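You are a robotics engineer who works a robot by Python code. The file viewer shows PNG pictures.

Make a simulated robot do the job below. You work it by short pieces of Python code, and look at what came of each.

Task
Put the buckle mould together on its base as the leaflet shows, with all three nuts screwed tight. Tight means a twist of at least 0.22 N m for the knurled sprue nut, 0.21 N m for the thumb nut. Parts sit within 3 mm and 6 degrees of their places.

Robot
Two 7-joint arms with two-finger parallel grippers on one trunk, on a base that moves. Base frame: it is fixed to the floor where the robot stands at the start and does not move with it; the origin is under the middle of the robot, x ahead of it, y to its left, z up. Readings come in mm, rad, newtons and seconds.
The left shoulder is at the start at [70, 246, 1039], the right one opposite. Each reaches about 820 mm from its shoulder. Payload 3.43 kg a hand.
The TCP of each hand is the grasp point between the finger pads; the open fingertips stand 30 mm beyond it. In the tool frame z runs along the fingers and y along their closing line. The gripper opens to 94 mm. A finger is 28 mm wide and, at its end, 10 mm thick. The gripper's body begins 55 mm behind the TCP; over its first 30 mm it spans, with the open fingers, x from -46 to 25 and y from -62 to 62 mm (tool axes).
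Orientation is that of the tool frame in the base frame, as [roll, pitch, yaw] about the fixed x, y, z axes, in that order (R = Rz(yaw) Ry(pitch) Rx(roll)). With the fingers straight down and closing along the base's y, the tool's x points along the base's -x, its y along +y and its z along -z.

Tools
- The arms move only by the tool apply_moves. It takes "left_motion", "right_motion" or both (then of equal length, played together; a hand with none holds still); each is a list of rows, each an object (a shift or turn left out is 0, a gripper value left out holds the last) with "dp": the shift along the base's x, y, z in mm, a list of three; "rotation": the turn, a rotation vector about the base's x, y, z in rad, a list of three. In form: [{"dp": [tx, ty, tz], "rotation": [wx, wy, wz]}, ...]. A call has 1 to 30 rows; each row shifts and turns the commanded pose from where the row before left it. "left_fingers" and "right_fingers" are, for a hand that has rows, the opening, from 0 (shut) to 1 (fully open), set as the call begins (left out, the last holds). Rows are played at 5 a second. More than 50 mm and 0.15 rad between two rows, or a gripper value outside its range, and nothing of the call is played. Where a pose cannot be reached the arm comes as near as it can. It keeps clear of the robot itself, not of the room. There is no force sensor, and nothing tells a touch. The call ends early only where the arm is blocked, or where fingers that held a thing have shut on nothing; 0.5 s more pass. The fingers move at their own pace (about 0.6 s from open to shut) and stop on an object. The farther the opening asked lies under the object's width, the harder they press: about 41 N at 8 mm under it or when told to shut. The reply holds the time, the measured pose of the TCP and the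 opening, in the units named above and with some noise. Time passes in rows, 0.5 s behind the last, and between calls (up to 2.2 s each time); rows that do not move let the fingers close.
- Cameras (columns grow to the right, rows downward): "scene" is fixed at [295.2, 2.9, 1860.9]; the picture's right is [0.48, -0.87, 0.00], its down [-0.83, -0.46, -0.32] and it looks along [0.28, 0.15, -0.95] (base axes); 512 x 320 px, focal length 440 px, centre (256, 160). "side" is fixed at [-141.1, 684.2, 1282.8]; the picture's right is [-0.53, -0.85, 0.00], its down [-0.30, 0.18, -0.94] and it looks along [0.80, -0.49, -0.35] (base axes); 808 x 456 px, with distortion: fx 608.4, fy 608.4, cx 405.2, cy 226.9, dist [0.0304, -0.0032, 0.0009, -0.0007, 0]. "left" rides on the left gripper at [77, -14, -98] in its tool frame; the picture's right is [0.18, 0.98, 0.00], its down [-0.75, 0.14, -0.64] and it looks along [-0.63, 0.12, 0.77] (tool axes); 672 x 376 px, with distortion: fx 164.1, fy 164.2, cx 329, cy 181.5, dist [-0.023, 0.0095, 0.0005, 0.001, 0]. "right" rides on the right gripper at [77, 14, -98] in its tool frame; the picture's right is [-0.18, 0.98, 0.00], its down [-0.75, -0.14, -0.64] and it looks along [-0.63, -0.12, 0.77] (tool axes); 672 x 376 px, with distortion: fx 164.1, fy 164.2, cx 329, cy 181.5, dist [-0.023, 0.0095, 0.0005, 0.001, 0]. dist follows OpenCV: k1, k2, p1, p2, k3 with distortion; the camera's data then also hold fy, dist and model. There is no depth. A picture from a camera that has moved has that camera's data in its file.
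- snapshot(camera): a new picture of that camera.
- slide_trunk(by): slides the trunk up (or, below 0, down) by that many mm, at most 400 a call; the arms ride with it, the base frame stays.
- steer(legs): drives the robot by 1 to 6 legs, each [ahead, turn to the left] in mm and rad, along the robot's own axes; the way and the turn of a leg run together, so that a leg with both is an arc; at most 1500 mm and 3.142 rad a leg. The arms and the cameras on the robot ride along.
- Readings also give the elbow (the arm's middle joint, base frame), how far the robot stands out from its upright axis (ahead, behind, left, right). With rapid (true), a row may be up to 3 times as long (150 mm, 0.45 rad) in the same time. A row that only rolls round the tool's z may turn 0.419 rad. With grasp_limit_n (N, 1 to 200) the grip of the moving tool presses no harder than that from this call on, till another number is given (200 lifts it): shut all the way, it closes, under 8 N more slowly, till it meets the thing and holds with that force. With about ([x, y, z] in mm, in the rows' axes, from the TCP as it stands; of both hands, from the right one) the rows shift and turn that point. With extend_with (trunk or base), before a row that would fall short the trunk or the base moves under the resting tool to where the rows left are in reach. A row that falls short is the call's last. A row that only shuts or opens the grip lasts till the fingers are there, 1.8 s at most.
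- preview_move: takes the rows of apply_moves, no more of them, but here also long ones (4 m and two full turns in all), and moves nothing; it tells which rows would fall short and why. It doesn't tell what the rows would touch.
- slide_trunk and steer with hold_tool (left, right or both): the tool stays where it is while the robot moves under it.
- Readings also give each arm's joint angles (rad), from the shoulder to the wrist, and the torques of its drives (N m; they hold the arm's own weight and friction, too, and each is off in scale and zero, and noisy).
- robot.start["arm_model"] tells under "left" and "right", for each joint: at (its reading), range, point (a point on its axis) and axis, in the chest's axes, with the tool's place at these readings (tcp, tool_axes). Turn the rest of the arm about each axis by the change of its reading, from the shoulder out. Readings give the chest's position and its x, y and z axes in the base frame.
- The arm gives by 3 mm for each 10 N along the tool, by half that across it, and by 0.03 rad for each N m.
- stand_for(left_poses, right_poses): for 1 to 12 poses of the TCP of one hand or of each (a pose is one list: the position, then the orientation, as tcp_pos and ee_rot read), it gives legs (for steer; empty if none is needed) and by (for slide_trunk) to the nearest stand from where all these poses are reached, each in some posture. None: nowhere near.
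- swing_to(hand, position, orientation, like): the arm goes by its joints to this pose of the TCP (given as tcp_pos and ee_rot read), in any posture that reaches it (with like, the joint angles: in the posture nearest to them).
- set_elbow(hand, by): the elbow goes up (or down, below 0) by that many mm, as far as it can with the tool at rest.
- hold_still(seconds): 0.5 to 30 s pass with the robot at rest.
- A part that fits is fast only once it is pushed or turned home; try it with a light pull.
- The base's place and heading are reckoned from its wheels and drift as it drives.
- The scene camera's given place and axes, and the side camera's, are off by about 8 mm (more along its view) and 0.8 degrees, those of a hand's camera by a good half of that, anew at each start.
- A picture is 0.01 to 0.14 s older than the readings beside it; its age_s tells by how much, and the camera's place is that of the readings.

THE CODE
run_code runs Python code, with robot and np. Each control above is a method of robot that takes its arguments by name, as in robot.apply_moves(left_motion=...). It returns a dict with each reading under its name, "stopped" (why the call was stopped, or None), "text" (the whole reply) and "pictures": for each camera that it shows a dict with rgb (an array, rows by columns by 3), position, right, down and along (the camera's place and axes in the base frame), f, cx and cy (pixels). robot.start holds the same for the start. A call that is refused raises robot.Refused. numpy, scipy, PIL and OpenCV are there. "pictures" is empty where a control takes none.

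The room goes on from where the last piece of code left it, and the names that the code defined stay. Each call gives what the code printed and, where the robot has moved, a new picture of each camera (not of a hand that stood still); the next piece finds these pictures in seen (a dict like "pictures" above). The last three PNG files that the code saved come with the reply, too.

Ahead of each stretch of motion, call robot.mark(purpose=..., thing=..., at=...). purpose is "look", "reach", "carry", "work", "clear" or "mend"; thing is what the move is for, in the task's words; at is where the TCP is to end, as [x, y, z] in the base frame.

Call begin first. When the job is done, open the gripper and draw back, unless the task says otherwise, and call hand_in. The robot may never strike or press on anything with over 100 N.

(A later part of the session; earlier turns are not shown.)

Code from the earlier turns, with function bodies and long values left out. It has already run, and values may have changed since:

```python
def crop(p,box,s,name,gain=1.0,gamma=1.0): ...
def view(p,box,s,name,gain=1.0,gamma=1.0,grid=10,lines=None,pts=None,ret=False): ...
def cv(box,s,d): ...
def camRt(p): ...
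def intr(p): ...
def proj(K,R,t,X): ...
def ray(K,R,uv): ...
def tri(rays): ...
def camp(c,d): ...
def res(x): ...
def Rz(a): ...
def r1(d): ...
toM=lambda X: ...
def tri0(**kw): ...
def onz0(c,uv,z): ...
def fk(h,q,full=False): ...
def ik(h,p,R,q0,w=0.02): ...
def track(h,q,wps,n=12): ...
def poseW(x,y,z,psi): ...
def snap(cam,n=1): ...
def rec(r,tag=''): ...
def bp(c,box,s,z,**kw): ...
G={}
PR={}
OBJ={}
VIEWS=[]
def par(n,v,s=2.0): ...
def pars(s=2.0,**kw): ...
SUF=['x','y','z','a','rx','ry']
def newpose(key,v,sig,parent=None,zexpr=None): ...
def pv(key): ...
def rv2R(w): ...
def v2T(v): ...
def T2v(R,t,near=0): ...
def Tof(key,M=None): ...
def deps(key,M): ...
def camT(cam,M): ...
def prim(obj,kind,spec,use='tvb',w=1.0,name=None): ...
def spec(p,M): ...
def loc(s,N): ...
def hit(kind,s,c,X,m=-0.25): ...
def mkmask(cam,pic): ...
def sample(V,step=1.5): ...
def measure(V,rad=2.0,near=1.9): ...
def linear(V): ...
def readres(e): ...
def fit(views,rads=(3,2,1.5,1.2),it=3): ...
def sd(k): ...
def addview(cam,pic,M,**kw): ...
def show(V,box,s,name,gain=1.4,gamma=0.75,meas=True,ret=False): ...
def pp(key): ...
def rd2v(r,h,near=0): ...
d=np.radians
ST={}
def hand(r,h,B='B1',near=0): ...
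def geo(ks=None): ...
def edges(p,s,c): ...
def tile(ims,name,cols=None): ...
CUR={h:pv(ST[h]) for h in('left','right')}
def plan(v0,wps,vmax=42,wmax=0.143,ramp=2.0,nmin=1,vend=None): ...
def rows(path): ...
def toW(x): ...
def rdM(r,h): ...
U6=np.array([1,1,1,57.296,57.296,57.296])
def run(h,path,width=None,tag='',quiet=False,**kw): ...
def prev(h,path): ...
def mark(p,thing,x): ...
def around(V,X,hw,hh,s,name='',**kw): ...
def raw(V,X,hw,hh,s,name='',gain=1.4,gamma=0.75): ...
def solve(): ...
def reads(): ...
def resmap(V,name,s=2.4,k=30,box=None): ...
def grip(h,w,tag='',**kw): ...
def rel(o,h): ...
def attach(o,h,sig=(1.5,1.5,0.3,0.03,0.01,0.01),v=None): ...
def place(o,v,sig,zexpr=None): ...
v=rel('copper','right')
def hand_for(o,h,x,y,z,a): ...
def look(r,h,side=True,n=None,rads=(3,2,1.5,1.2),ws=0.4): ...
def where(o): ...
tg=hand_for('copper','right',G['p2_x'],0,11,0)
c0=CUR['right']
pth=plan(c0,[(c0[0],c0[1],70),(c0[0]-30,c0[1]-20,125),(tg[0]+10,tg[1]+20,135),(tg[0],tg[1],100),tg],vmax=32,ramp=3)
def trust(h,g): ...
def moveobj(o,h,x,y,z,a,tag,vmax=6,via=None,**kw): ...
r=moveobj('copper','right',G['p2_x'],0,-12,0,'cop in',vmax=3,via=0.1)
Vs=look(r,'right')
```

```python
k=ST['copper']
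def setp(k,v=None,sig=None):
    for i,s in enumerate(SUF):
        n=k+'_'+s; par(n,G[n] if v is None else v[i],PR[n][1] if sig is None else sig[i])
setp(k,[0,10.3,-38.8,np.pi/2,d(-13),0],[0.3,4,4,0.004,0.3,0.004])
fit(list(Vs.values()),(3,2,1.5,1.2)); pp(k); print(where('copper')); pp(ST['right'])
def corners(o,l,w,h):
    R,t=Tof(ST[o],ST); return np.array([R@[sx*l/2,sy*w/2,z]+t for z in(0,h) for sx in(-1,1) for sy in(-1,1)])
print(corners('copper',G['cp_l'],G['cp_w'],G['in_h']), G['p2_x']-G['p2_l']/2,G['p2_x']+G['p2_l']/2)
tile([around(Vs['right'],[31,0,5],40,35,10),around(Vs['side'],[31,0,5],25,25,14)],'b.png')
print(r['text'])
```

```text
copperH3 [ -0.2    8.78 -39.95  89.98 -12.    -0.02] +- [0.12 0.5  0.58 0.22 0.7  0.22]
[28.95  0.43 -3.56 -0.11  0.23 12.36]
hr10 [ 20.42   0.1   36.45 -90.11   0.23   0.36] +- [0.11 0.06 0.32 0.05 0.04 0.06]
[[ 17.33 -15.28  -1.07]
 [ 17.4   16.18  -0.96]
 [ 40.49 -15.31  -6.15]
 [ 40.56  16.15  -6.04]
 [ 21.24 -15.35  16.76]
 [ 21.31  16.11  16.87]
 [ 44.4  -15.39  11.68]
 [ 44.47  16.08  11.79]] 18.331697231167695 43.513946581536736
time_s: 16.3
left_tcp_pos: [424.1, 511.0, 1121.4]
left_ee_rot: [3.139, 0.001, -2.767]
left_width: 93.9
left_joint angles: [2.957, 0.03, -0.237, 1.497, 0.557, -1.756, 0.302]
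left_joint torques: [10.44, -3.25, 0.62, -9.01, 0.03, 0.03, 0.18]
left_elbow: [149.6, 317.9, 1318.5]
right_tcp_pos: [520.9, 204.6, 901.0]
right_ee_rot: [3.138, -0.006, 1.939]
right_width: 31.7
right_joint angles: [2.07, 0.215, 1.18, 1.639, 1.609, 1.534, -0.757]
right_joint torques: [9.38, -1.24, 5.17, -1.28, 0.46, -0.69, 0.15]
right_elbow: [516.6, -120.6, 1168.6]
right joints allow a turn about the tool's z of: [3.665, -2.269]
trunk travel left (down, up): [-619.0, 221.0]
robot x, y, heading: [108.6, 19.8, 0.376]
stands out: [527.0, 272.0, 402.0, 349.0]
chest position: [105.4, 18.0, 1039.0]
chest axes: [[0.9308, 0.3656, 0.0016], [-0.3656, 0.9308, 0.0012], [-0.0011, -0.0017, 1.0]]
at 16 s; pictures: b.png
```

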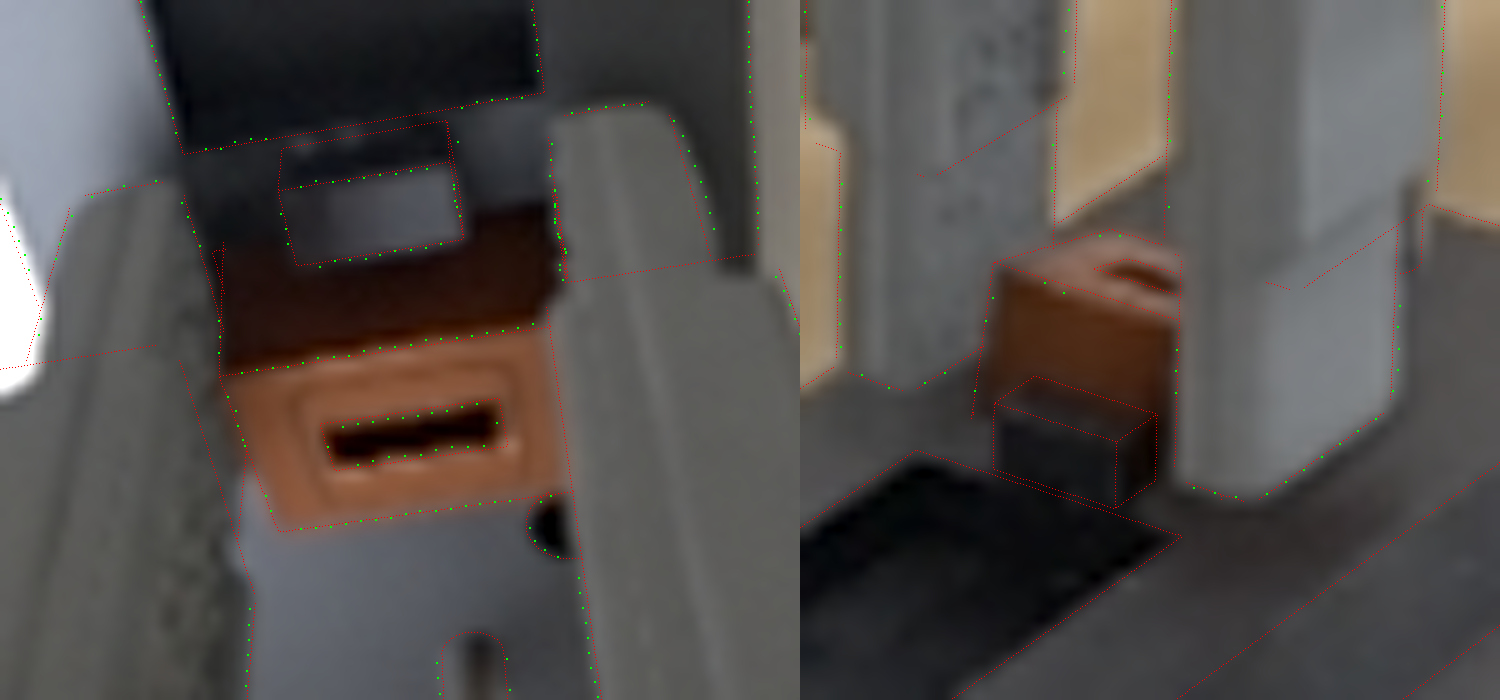

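```python
def hand_for6(o,h,v):
    R,t=v2T(rel(o,h)); Ro,to=v2T(v); Rh=Ro@R.T; return T2v(Rh,to-Rh@t,CUR[h][3])
def chain(v0,steps):
    P=[np.array(v0,float)]
    for v,n in steps:
        a=P[-1]; P+=[a+(np.array(v)-a)*k/n for k in range(1,n+1)]
    return np.array(P)
f=lambda x,z,t:hand_for6('copper','right',[x,0.1,z,0,0,d(t)])
A_,B_,C_=f(29.6,-2.3,12),f(31.3,-2.3,5),f(30.7,-5.8,5)
print(A_*U6,B_*U6,C_*U6)
mark('mend','copper insert',C_)
r=run('right',chain(CUR['right'],[(A_,2),(B_,3),(C_,2)]),None,'cop right')
attach('copper','right',(0.2,1,1,0.004,0.06,0.004))
Vs=look(r,'right'); print(where('copper')); pp(ST['copper']); print(corners('copper',G['cp_l'],G['cp_w'],G['in_h'])[::2])
tile([around(Vs['right'],[31,0,5],40,35,10),around(Vs['side'],[31,0,5],25,25,14)],'b.png')
```

```text
[ 20.82  -0.11  37.65 -89.98   0.02  -0.  ] [ 17.71  -0.11  36.28 -89.98   0.02  -7.  ] [ 17.11  -0.11  32.78 -89.98   0.02  -7.  ]
cop right t 18.0 stop None cmd [ 17.11  -0.11  32.78 -89.98   0.02  -7.  ] read-cmd [-0.35 -0.49  3.25 -0.24  0.04  0.47] w 31.6 
   q [2.103, 0.112, 1.141, 1.567, 1.6, 1.639, -0.799] tau [13.43, 1.33, 5.81, -3.77, 0.15, -0.02, 0.09] [-619.0, 221.0]
hr11 seen-cmd [-0.61  0.02  3.28 -0.19  0.07  0.36] read-seen [ 0.23 -0.44 -0.03 -0.05 -0.02  0.11] res [0.11, 0.16]
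[29.49  0.08 -2.29 -0.18  0.1   6.5 ]
copperH4 [ -0.14   8.47 -39.6   89.98 -13.14  -0.03] +- [0.1  0.38 0.46 0.22 0.64 0.22]
[[ 17.66 -15.63  -0.96]
 [ 41.23 -15.7   -3.65]
 [ 19.73 -15.66  17.17]
 [ 43.29 -15.73  14.49]]
at 18 s; pictures: scene, right, side, b.png
```

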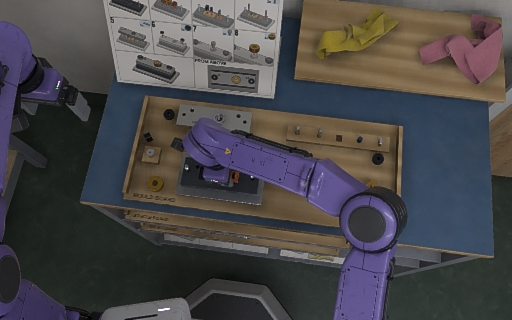

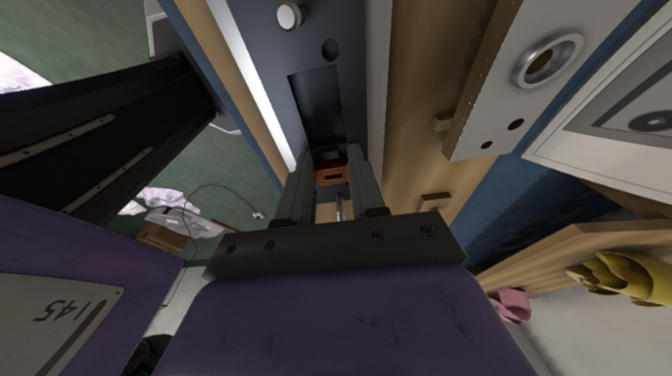

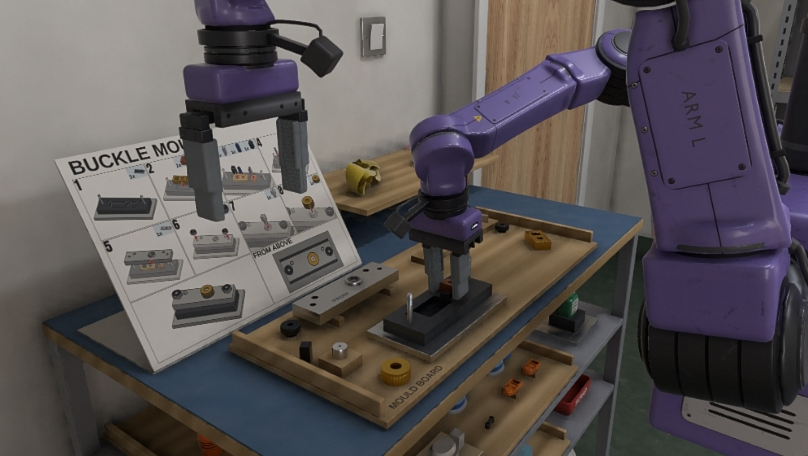

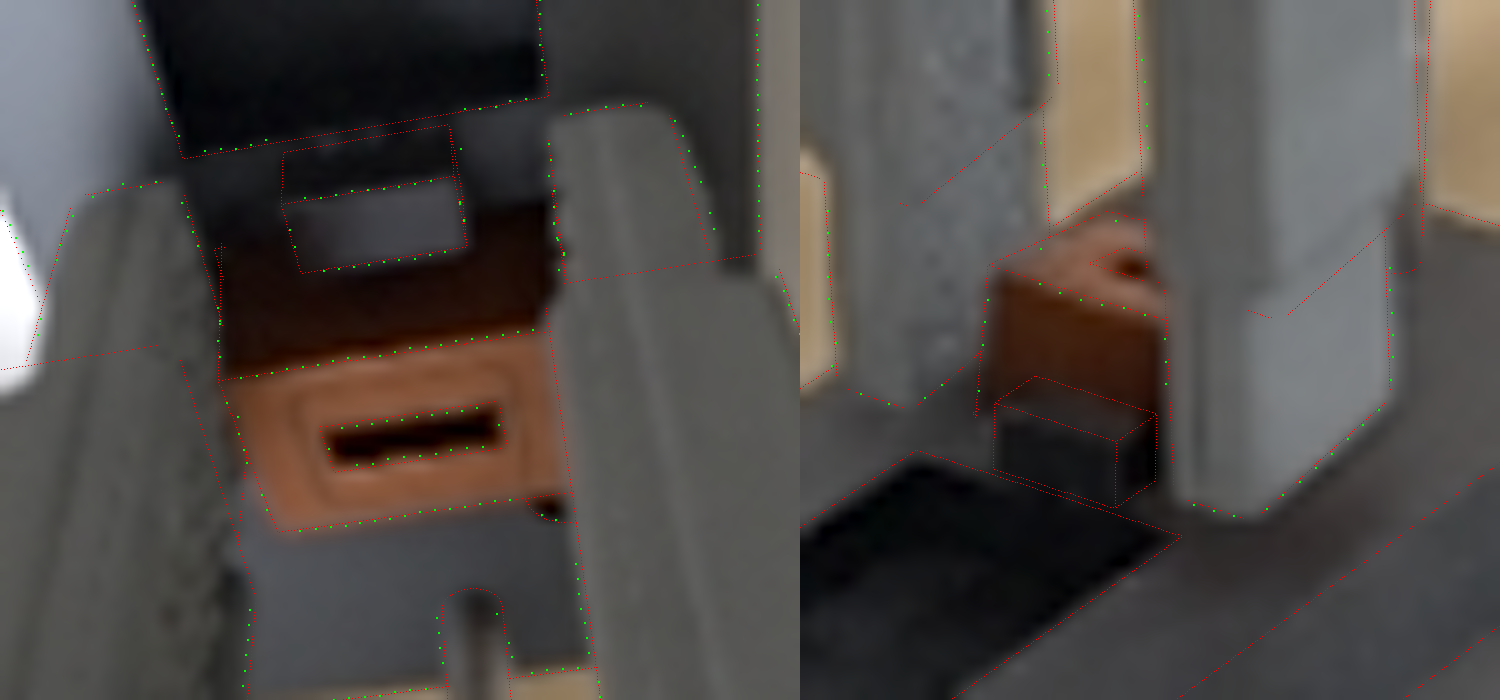

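```python
A_,B_=f(30.0,-0.8,6.0),f(32.0,-0.8,5)
print(A_*U6,B_*U6)
r=run('right',chain(CUR['right'],[(A_,1),(B_,2)]),None,'cop shift')
Vs=look(r,'right'); print(where('copper')); pp(ST['copper']); print(corners('copper',G['cp_l'],G['cp_w'],G['in_h'])[::2])
tile([around(Vs['right'],[31,0,5],40,35,10),raw(Vs['side'],[31,0,5],25,25,14,gain=2,gamma=0.6)],'b.png')
```

```text
[ 16.67  -0.07  37.44 -89.99   0.03  -7.14] [ 18.01  -0.07  37.2  -89.99   0.03  -8.14]
cop shift t 18.9 stop None cmd [ 18.01  -0.07  37.2  -89.99   0.03  -8.14] read-cmd [-1.06  0.09 -1.46 -0.01  0.06  0.35] w 31.6 
   q [2.11, 0.101, 1.134, 1.56, 1.599, 1.656, -0.808] tau [17.67, 3.43, 7.81, -5.13, -0.04, 0.24, 0.09] [-619.0, 221.0]
hr12 seen-cmd [-0.88  0.37 -0.36 -0.05  0.04  0.42] read-seen [-0.15 -0.24 -0.98  0.04  0.02 -0.07] res [0.11, 0.18]
[30.83  0.48 -1.27 -0.    0.02  5.47]
copperH4 [ -0.14   8.46 -39.61  90.02 -13.19  -0.06] +- [0.09 0.3  0.39 0.21 0.48 0.21]
[[ 19.02 -15.28  -0.15]
 [ 42.64 -15.28  -2.41]
 [ 20.75 -15.28  18.02]
 [ 44.37 -15.28  15.76]]
at 19 s; pictures: scene, side, b.png
```

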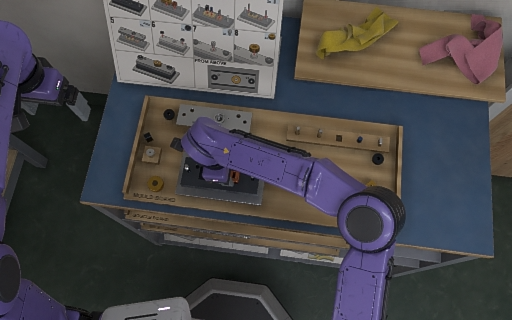

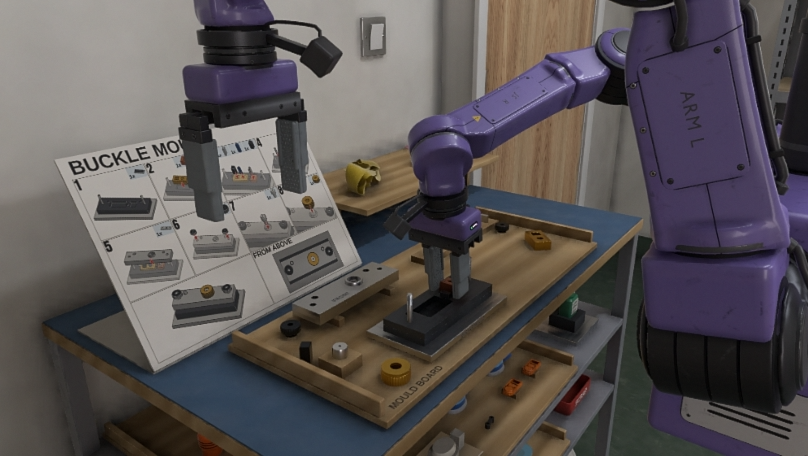

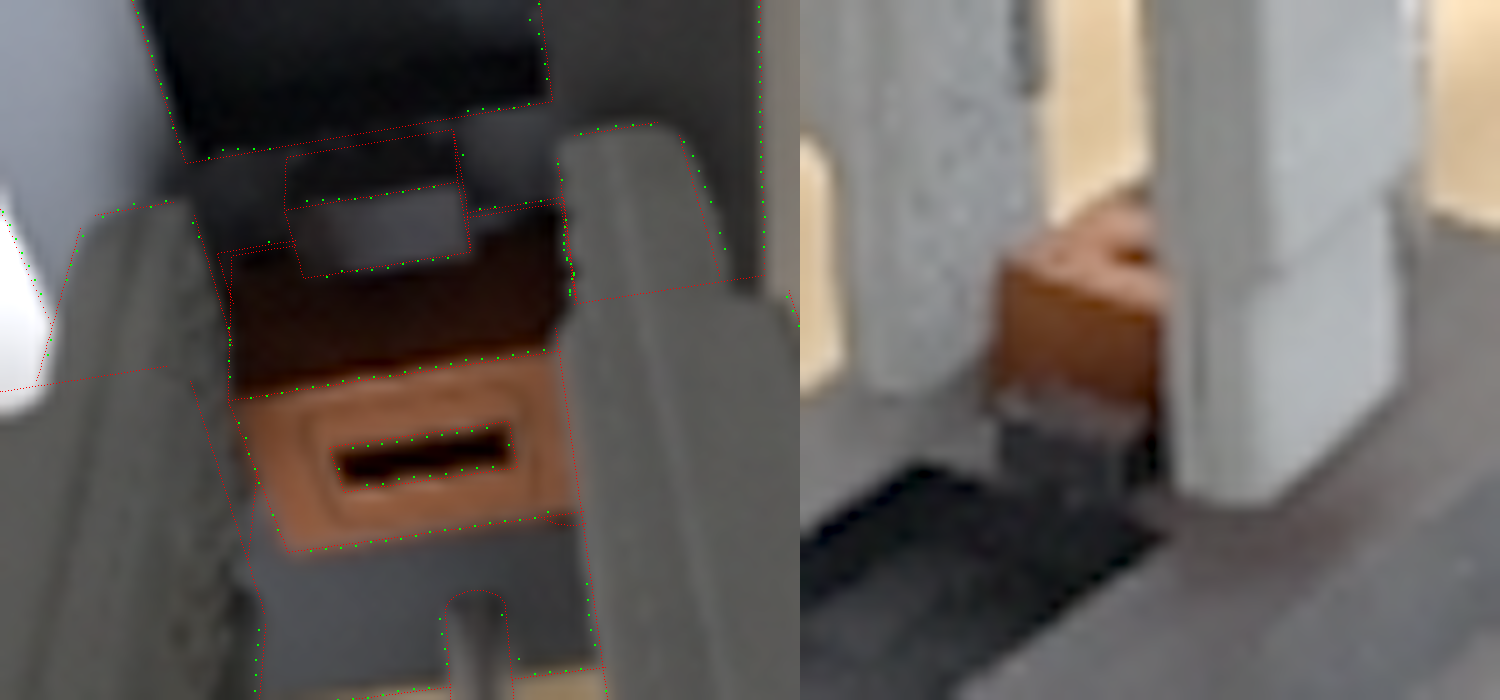

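```python
A_,B_=f(31.9,-3.0,5.0),f(31.3,-5.2,5)
print(A_*U6,B_*U6)
r=run('right',chain(CUR['right'],[(A_,2),(B_,1)]),None,'cop slide')
Vs=look(r,'right'); print(where('copper')); pp(ST['copper']); print(corners('copper',G['cp_l'],G['cp_w'],G['in_h'])[::2])
R,t=Tof(ST['right']); print('tip',R@[0,-14,-30]+t)
tile([around(Vs['right'],[31,0,5],40,35,10),around(Vs['side'],[31,0,5],25,25,14,gain=2,gamma=0.6)],'b.png')
```

```text
[ 17.89  -0.07  35.   -90.02   0.05  -8.19] [ 17.29  -0.07  32.8  -90.02   0.05  -8.19]
cop slide t 19.8 stop None cmd [ 17.29  -0.07  32.8  -90.02   0.05  -8.19] read-cmd [-2.53  0.24 -0.24 -0.2  -0.12  0.39] w 31.6 
   q [2.103, 0.094, 1.133, 1.555, 1.597, 1.653, -0.805] tau [16.78, 2.59, 8.0, -6.01, -0.02, 0.05, 0.08] [-619.0, 221.0]
hr13 seen-cmd [-1.26  0.6   0.64 -0.09 -0.07  0.35] read-seen [-1.13 -0.32 -0.77 -0.1  -0.05  0.04] res [0.11, 0.2]
[29.89  0.62 -4.74 -0.09 -0.08  5.37]
copperH4 [ -0.11   8.53 -39.72  90.04 -13.21  -0.1 ] +- [0.08 0.27 0.37 0.2  0.41 0.21]
[[ 18.05 -15.13  -3.61]
 [ 41.69 -15.17  -5.83]
 [ 19.76 -15.1   14.56]
 [ 43.4  -15.14  12.34]]
tip [6.25 0.56 1.81]
at 20 s; pictures: scene, right, side, b.png
```

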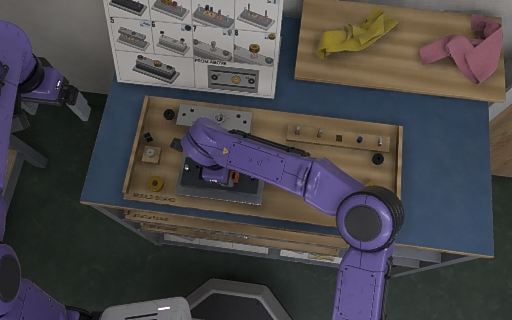

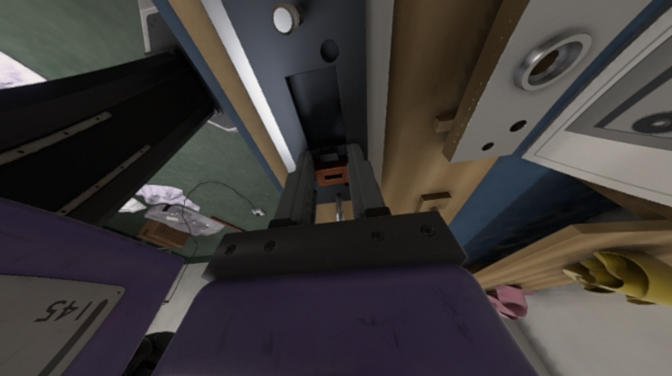

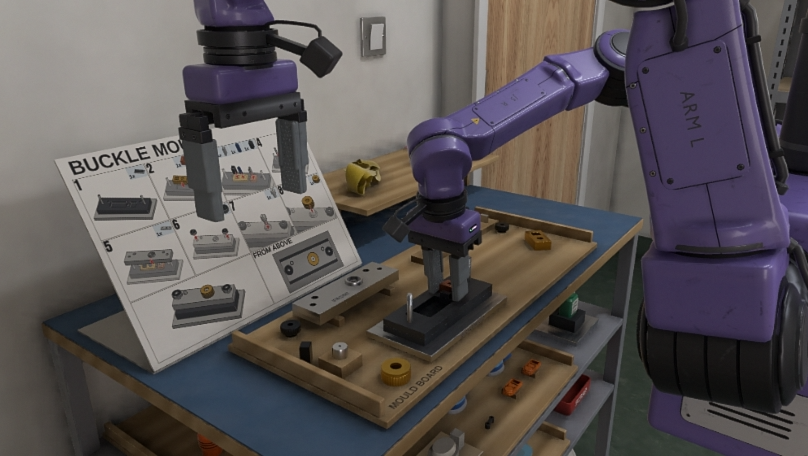

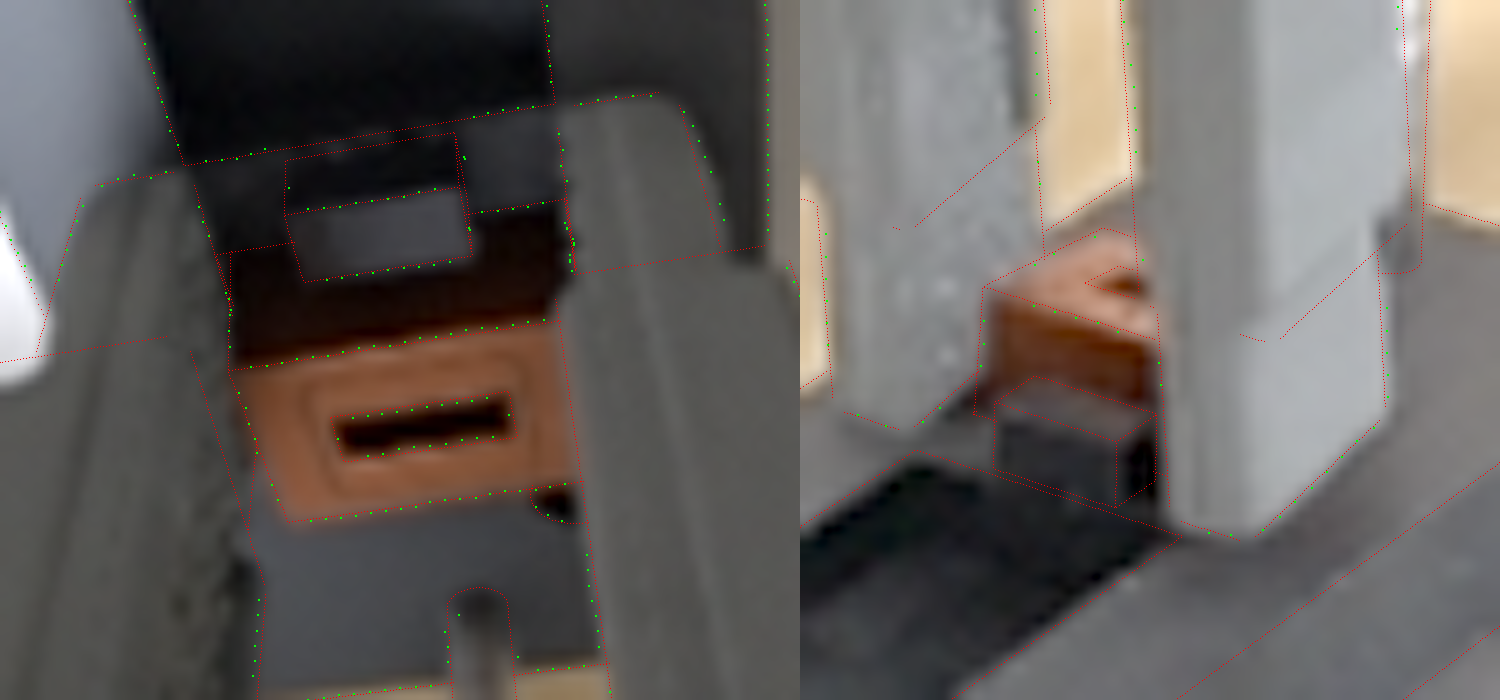

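```python
mark('clear','copper insert',CUR['right'])
r=grip('right',42,'cop open')
place('copper',[G['p2_x'],0,-10,0,0,0],[0.7,0.7,4,0.02,0.02,0.05])
Vs=look(r,'right'); pp(ST['copper'])
tile([around(Vs['right'],[31,0,5],40,35,10),around(Vs['side'],[31,0,5],25,25,14,gain=2,gamma=0.6)],'b.png')
```

```text
cop open t 20.3 stop None cmd [ 17.29  -0.07  32.8  -90.02   0.05  -8.19] read-cmd [-2.54  0.45 -0.23 -0.19 -0.12  0.39] w 41.5 
   q [2.103, 0.094, 1.133, 1.553, 1.597, 1.653, -0.806] tau [16.26, 2.71, 7.79, -5.57, 0.01, 0.14, 0.02] [-619.0, 221.0]
hr14 seen-cmd [-1.42  0.82  0.49 -0.1  -0.06  0.35] read-seen [-1.02 -0.34 -0.64 -0.09 -0.06  0.04] res [0.09, 0.18]
copperW5 [31.28  0.36 -9.76 -0.32 -0.41 -0.35] +- [0.42 0.22 0.37 0.58 0.73 0.69]
at 20 s; pictures: scene, right, side, b.png
```

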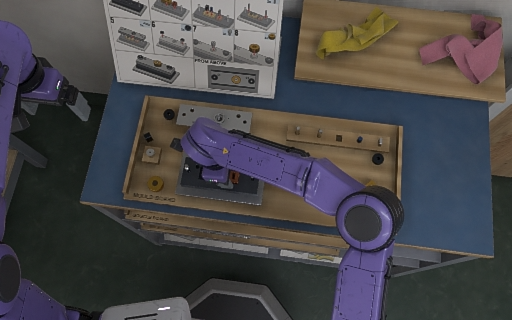

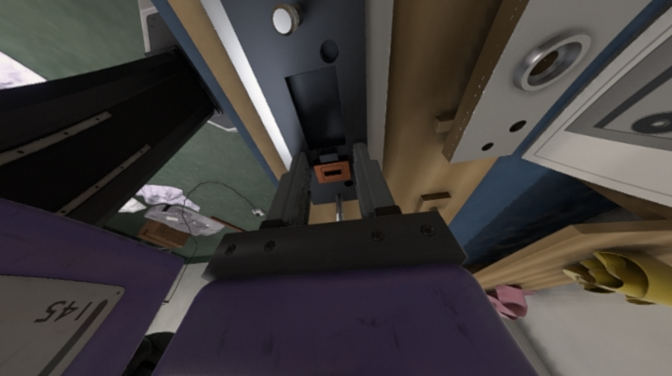

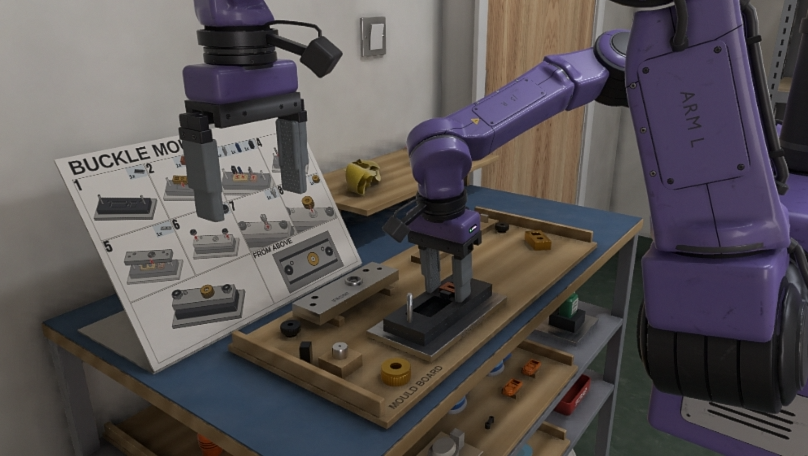

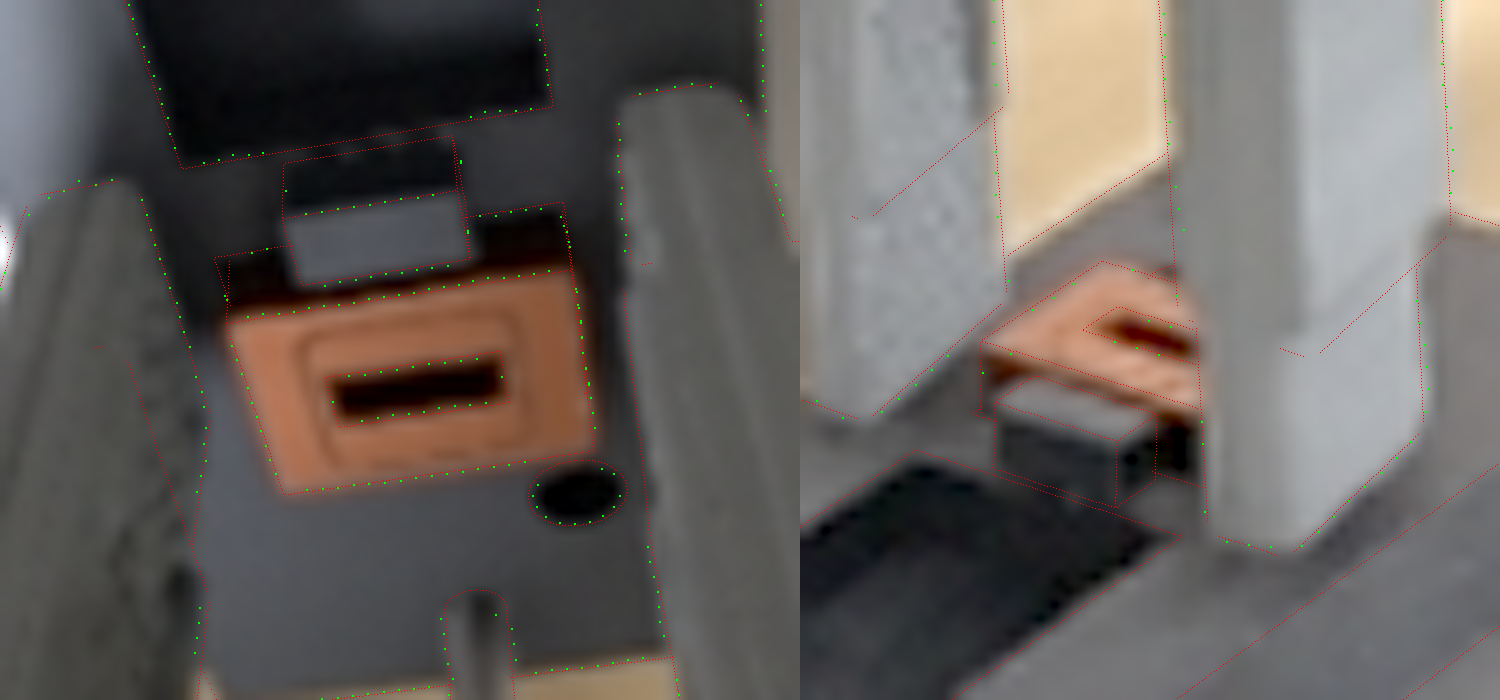

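```python
setp(ST['copper'],[G['p2_x'],0,-10,0,0,0],[0.5,0.5,0.5,0.02,0,0])
fit(VIEWS,(1.2,)); reads(); pp('brass0'); pp('cam_right'); pp('B1')
trust('right',0.5)
c=pv('brass0'); ztop=G['zb']+G['in_h']; psi=c[3]-np.pi/2; c0=CUR['right']
tg=np.array([c[0],c[1],ztop+30-6.5,psi,0,0])
pth=plan(c0,[(c0[0],c0[1],85),(c0[0]+15,c0[1],120),(tg[0]-40,tg[1],115),(tg[0],tg[1],70),tg],vmax=35,ramp=3)
print(np.round(pth[:,:4]*U6[:4]).T)
mark('reach','brass insert',tg)
r=run('right',pth,46,'brass reach')
Vs=look(r,'right'); print(rel('brass','right')*U6); geo('br_l br_w sq_x sq_l sq_w ro_x ro_d')
tile([around(Vs['right'],[c[0],c[1],-14],40,40,9),raw(Vs['right'],[c[0],c[1],-14],40,40,9)],'b.png')
```

```text
hl1 [ 0.36  0.13 -0.38  0.04 -0.01 -0.04]
hr2 [-0.42 -0.1   0.45  0.12 -0.03 -0.03]
hl3 [ 0.07  0.28  0.11 -0.04  0.14 -0.06]
hr4 [ 0.06  0.26 -0.3  -0.1  -0.07 -0.02]
hr5 [-1.59 -0.88 -0.07  0.   -0.09  0.03]
hr6 [-0.08  0.26 -0.09 -0.08  0.09 -0.12]
hr7 [-0.06  0.19 -0.15 -0.03  0.13 -0.  ]
hr8 [ 0.13 -0.08 -0.09 -0.05  0.08 -0.05]
hr9 [ 0.35 -0.48 -0.7  -0.01  0.01 -0.07]
hr10 [-0.37 -0.68 -0.55  0.04 -0.01  0.02]
hr11 [-0.49  0.34 -0.24  0.03 -0.   -0.11]
hr12 [-0.09  0.17  0.83 -0.06 -0.04  0.08]
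hr13 [ 1.03  0.29  0.7   0.09  0.04 -0.04]
hr14 [ 1.02  0.32  0.63  0.08  0.06 -0.04]
brass0 [ 351.29    9.29    0.   -135.19    0.      0.  ] +- [0.31 0.22 0.   0.4  0.   0.  ]
cam_right [-14.04 -81.09  98.29   0.17  -0.04  -0.26] +- [0.09 0.13 0.32 0.04 0.05 0.03]
B1 [-4.68  1.13  4.87  0.47  0.    0.  ] +- [0.17 0.16 0.32 0.04 0.   0.  ]
[[  17.   17.   17.   20.   33.   56.   82.  108.  135.  161.  188.  214.  240.  266.  292.  317.  336.  347.  351.  351.  351.]
 [   0.    0.    0.    0.    1.    1.    2.    3.    4.    4.    5.    6.    7.    8.    8.    9.    9.    9.    9.    9.    9.]
 [  33.   37.   51.   72.   95.  107.  112.  114.  115.  115.  114.  113.  110.  106.  100.   90.   73.   49.   27.   14.    9.]
 [ -90.  -91.  -95. -102. -110. -118. -126. -134. -142. -150. -158. -166. -174. -181. -189. -197. -205. -213. -220. -224. -225.]]
brass reach t 24.9 stop None cmd [ 351.29    9.29    9.4  -225.19    0.      0.  ] read-cmd [ 0.38  1.16  0.06 -0.01  0.1  -0.06] w 45.7 
   q [2.367, 1.105, 0.723, 1.967, 1.356, 1.611, 1.002] tau [12.98, -4.1, 9.25, -2.7, 0.15, -0.01, 0.12] [-619.0, 221.0]
hr15 seen-cmd [-0.23  0.2   0.55 -0.02 -0.01 -0.07] read-seen [ 0.55  0.82 -0.33 -0.01  0.12  0.02] res [0.12, 0.14]
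[ -0.5   -0.3  -42.29  89.97   0.04  -0.06]
br_l 57.71(0.25), br_w 31.78(0.13), sq_x -11.93(0.19), sq_l 14.17(0.29), sq_w 16.30(0.34), ro_x 11.10(0.25), ro_d 12.54(0.30)
at 25 s; pictures: scene, right, side, b.png
```

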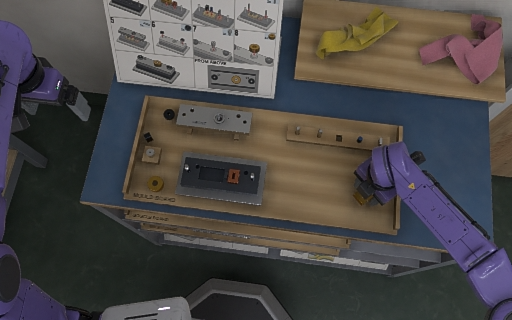

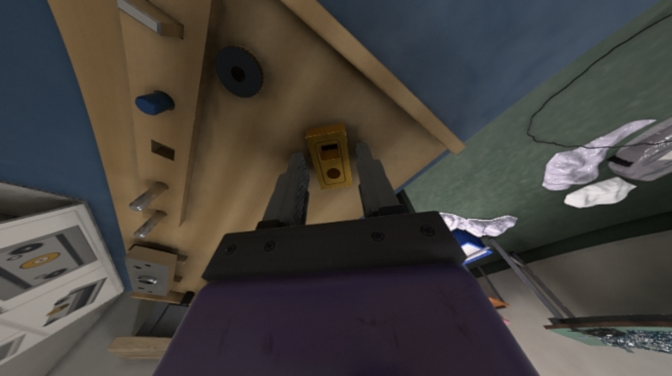

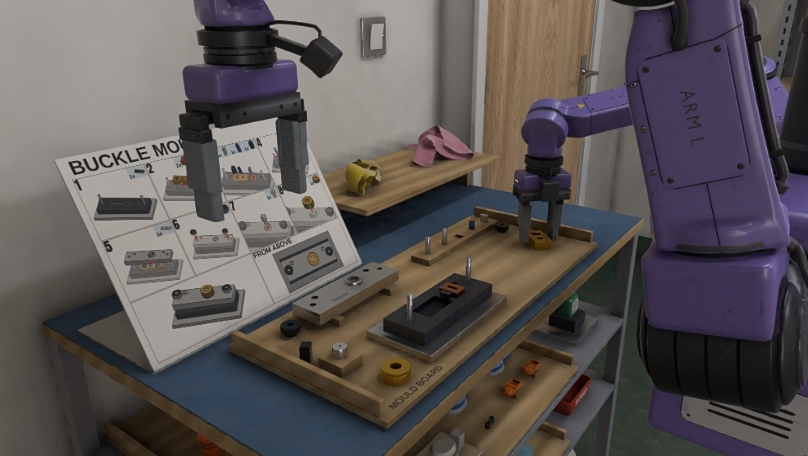

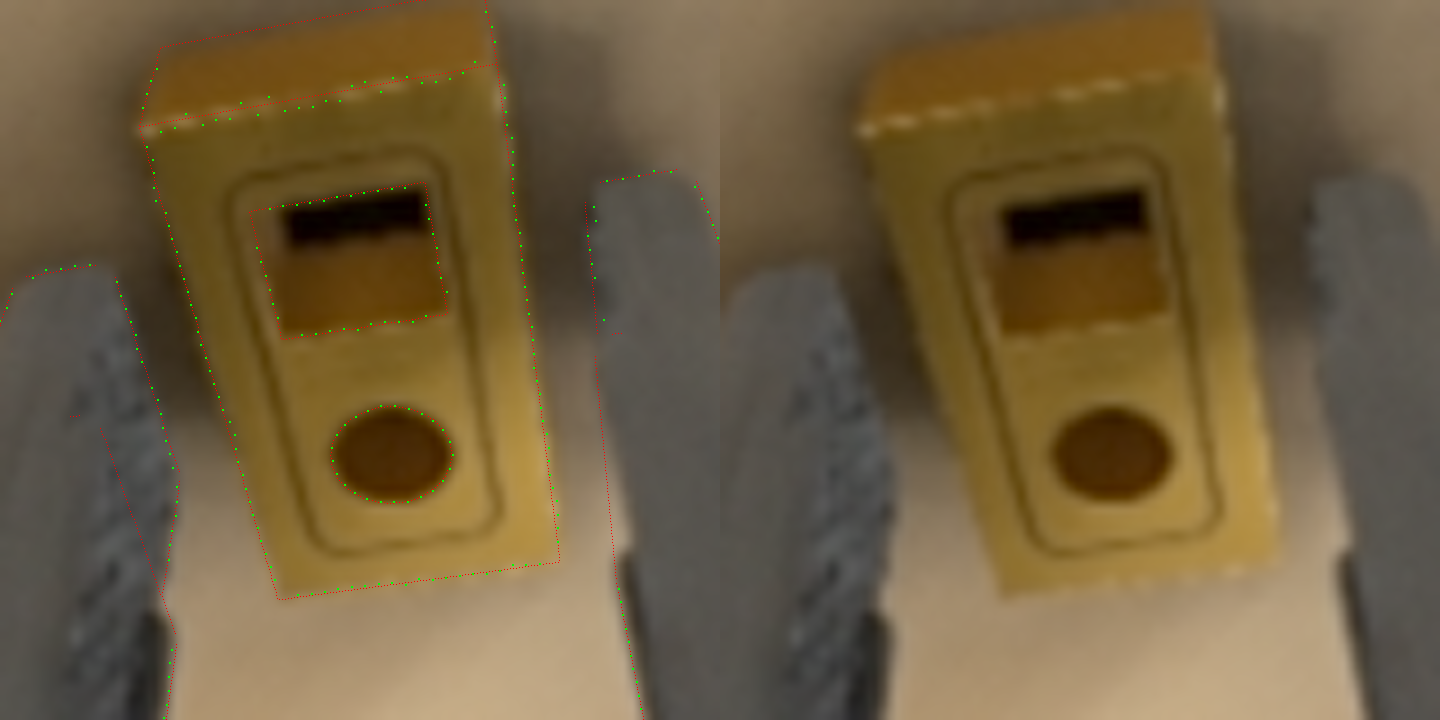

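```python
r=grip('right',0,'brass grip',grasp_limit_n=40)
place('brass',pv('brass0'),[1,1,0.1,0.03,0.003,0.003],'zb')
Vs=look(r,'right',rads=(2,1.5,1.2)); v=rel('brass','right'); print(v*U6)
assert 30<r['right_width']<33
v[3]=np.pi/2; v[5]=0
attach('brass','right',(0.5,0.5,0.2,0.004,0.006,0.004),v)
trust('right',0.5); c0=CUR['right']
tg=hand_for('brass','right',G['p1_x'],0,11,0)
mark('carry','brass insert',hand_for('brass','right',G['p1_x'],0,-10,0))
pth=plan(c0,[(c0[0],c0[1],65),(c0[0]-40,c0[1],115),(tg[0]+25,tg[1],135),(tg[0],tg[1],100),tg],vmax=35,ramp=3)
print(np.round(pth[:,:4]*U6[:4]).T)
r=run('right',pth,None,'brass carry')
Vs=look(r,'right'); print(where('brass')); pp(ST['brass']); geo('p1_x p1_l p_w br_l br_w')
tile([around(Vs['right'],[-22,0,22],45,45,9),around(Vs['side'],[-22,0,15],35,35,10)],'b.png')
```

```text
brass grip t 25.8 stop None cmd [ 351.29    9.29    9.4  -225.19    0.      0.  ] read-cmd [ 0.17  1.18  0.21 -0.09  0.19  0.1 ] w 31.6 
   q [2.365, 1.105, 0.724, 1.967, 1.356, 1.609, 1.002] tau [13.01, -3.89, 9.29, -3.04, -0.04, 0.06, 0.09] [-619.0, 221.0]
hr16 seen-cmd [-0.3   0.38  0.54 -0.08  0.1   0.04] read-seen [ 0.44  0.69 -0.29 -0.02  0.09  0.06] res [0.12, 0.16]
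[ -0.07  -0.26 -42.28  90.24  -0.04   0.1 ]
[[ 351.  351.  350.  345.  331.  309.  283.  256.  228.  200.  172.  144.  116.   88.   60.   32.    5.  -15.  -21.  -22.  -22.]
 [   9.    9.    9.    9.    9.    9.    8.    8.    7.    6.    5.    4.    3.    3.    2.    1.    0.    0.   -0.   -0.   -0.]
 [  10.   14.   28.   51.   75.   92.  102.  109.  114.  118.  121.  123.  124.  125.  124.  121.  113.   94.   72.   58.   53.]
 [-225. -224. -220. -213. -205. -197. -189. -181. -174. -166. -158. -150. -142. -134. -126. -118. -110. -102.  -95.  -91.  -90.]]
brass carry t 30.3 stop None cmd [-21.76  -0.07  53.28 -90.    -0.    -0.04] read-cmd [ 0.12  0.98 -1.63  0.05 -0.03 -0.08] w 31.6 
   q [2.079, 0.079, 1.208, 1.504, 1.644, 1.585, -0.777] tau [17.77, 3.7, 9.04, -5.61, -0.03, -0.01, 0.02] [-619.0, 221.0]
hr17 seen-cmd [-0.82  0.23 -1.48  0.14 -0.02 -0.12] read-seen [ 0.86  0.68 -0.1  -0.09 -0.01  0.04] res [0.12, 0.16]
[-22.78   0.1    9.54   0.19   0.02  -0.2 ]
brassH7 [  0.05  -0.31 -42.25  90.05   0.04   0.04] +- [0.1  0.17 0.18 0.17 0.25 0.22]
p1_x -21.99(0.05), p1_l 59.45(0.08), p_w 33.47(0.06), br_l 57.53(0.17), br_w 31.79(0.09)
at 30 s; pictures: scene, right, side, b.png
```

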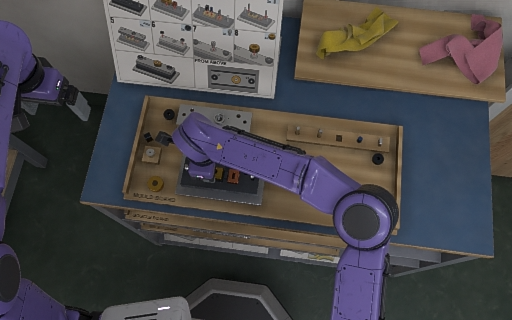

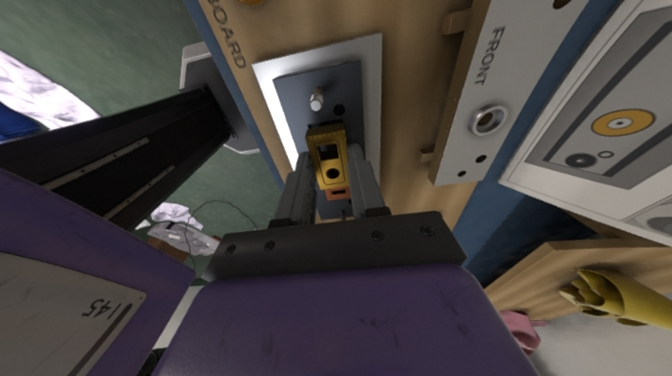

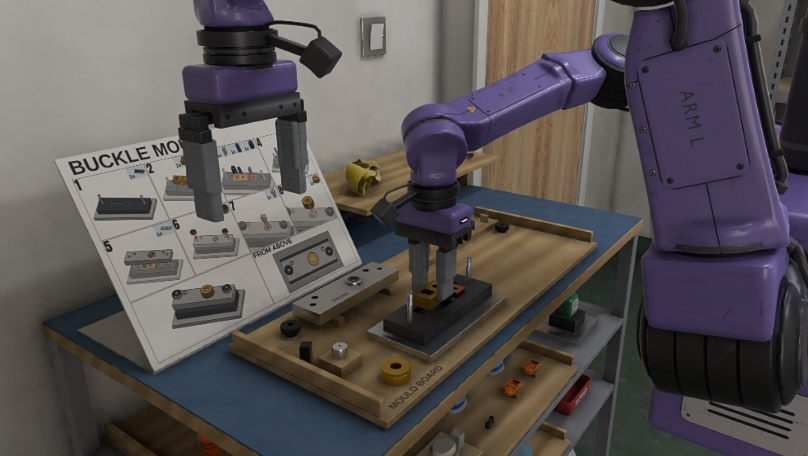

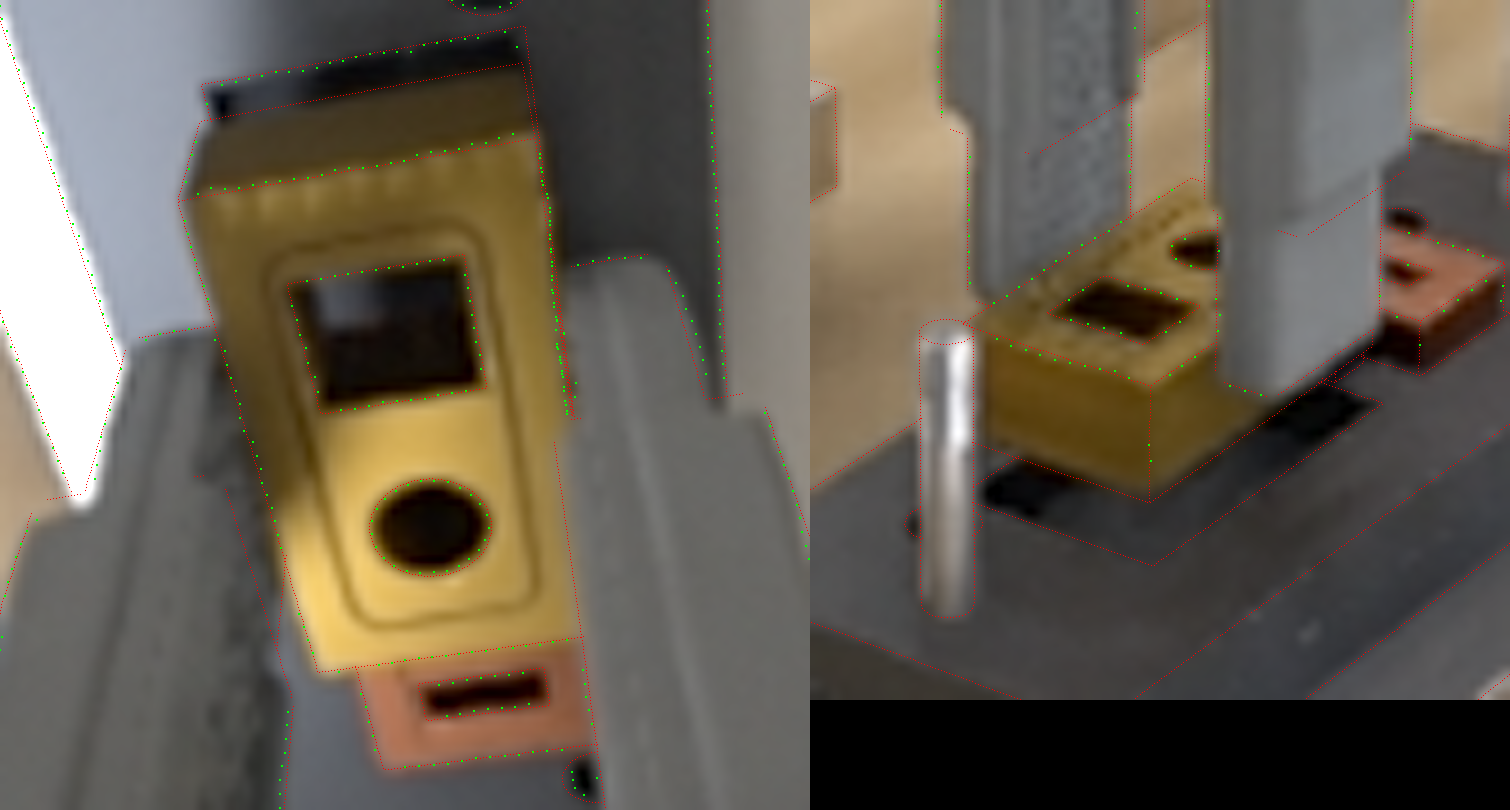

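```python
trust('right',0.7)
r=moveobj('brass','right',G['p1_x']+0.15,0,-3.5,0,'brass enter',vmax=5,via=0.5)
Vs=look(r,'right'); print(where('brass'))
tile([around(Vs['right'],[-22,0,10],45,45,9),around(Vs['side'],[-22,0,10],35,35,10)],'b.png')
```

```text
brass enter t 31.5 stop None cmd [-21.5    0.08  38.75 -90.05  -0.04   0.04] read-cmd [ 0.28  0.67  2.15  0.1   0.13 -0.04] w 31.6 
   q [2.059, 0.08, 1.199, 1.511, 1.634, 1.56, -0.761] tau [16.25, 2.95, 8.36, -4.32, -0.01, 0.03, 0.13] [-619.0, 221.0]
hr18 seen-cmd [-0.02  1.05  1.9   0.19  0.15 -0.03] read-seen [ 0.28 -0.35  0.23 -0.1  -0.01 -0.01] res [0.11, 0.17]
[-21.83   1.17  -1.6    0.21   0.19  -0.1 ]
at 32 s; pictures: scene, right, side, b.png
```

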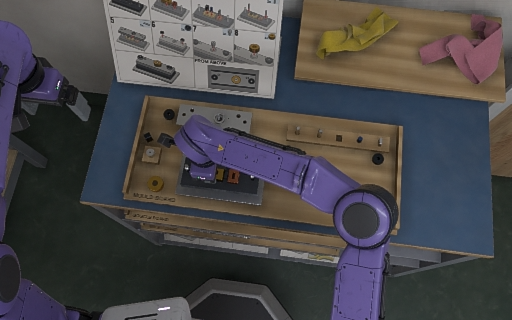

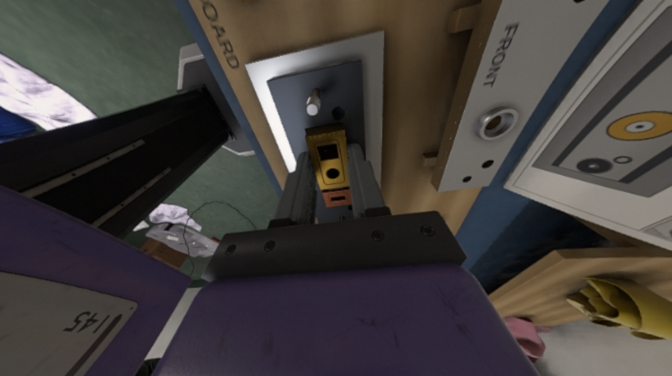

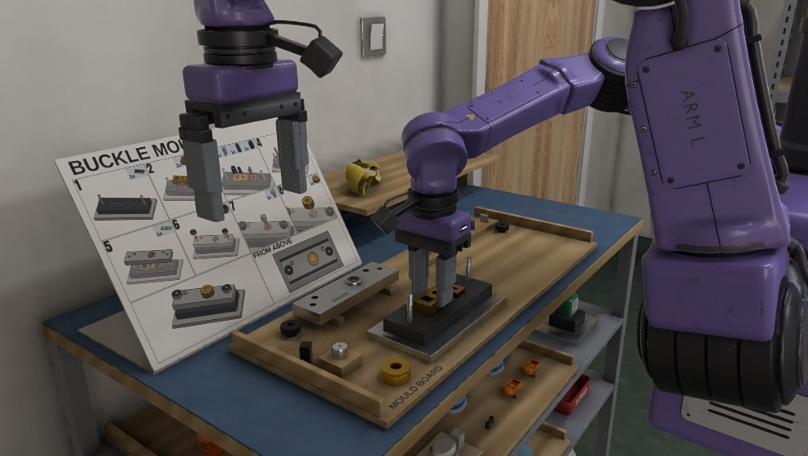

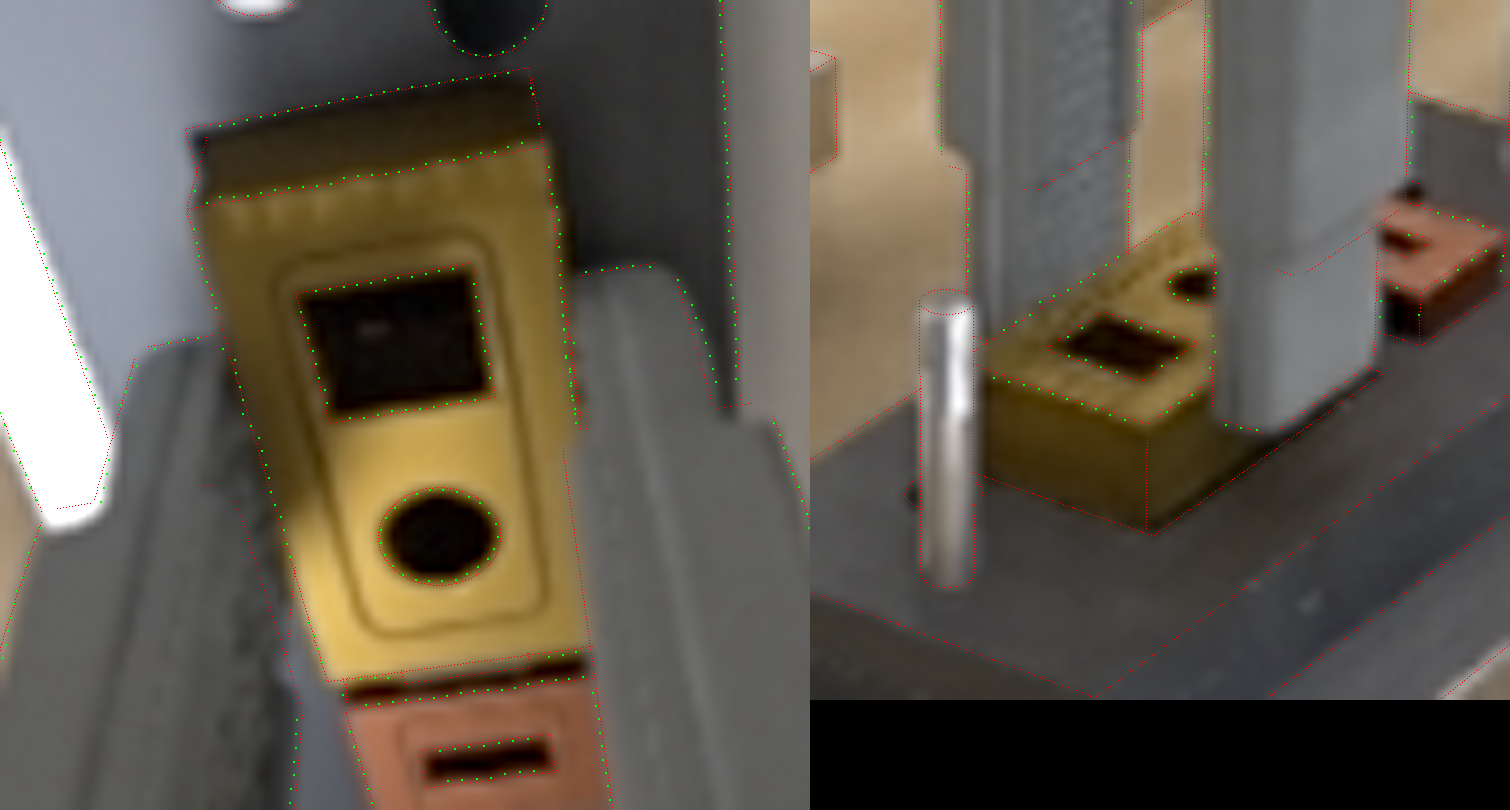

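```python
r=moveobj('brass','right',G['p1_x']+0.1,-1.2,-6.5,d(-0.1),'brass nudge',vmax=1.6,via=0.2)
Vs=look(r,'right'); w=where('brass'); print(w)
```

```text
brass nudge t 32.6 stop None cmd [-21.5   -1.1   35.75 -90.16  -0.09   0.12] read-cmd [ 0.33  0.67  1.53 -0.08  0.18 -0.12] w 31.6 
   q [2.054, 0.087, 1.197, 1.527, 1.63, 1.55, -0.742] tau [17.28, 2.74, 8.45, -5.23, 0.09, 0.22, 0.15] [-619.0, 221.0]
hr19 seen-cmd [ 0.46  0.53  0.69 -0.12  0.14 -0.09] read-seen [-0.12  0.13  0.81  0.04  0.04 -0.03] res [0.09, 0.21]
[-21.4   -0.57  -5.79  -0.2    0.17  -0.08]
at 33 s; pictures: scene, right, side
```

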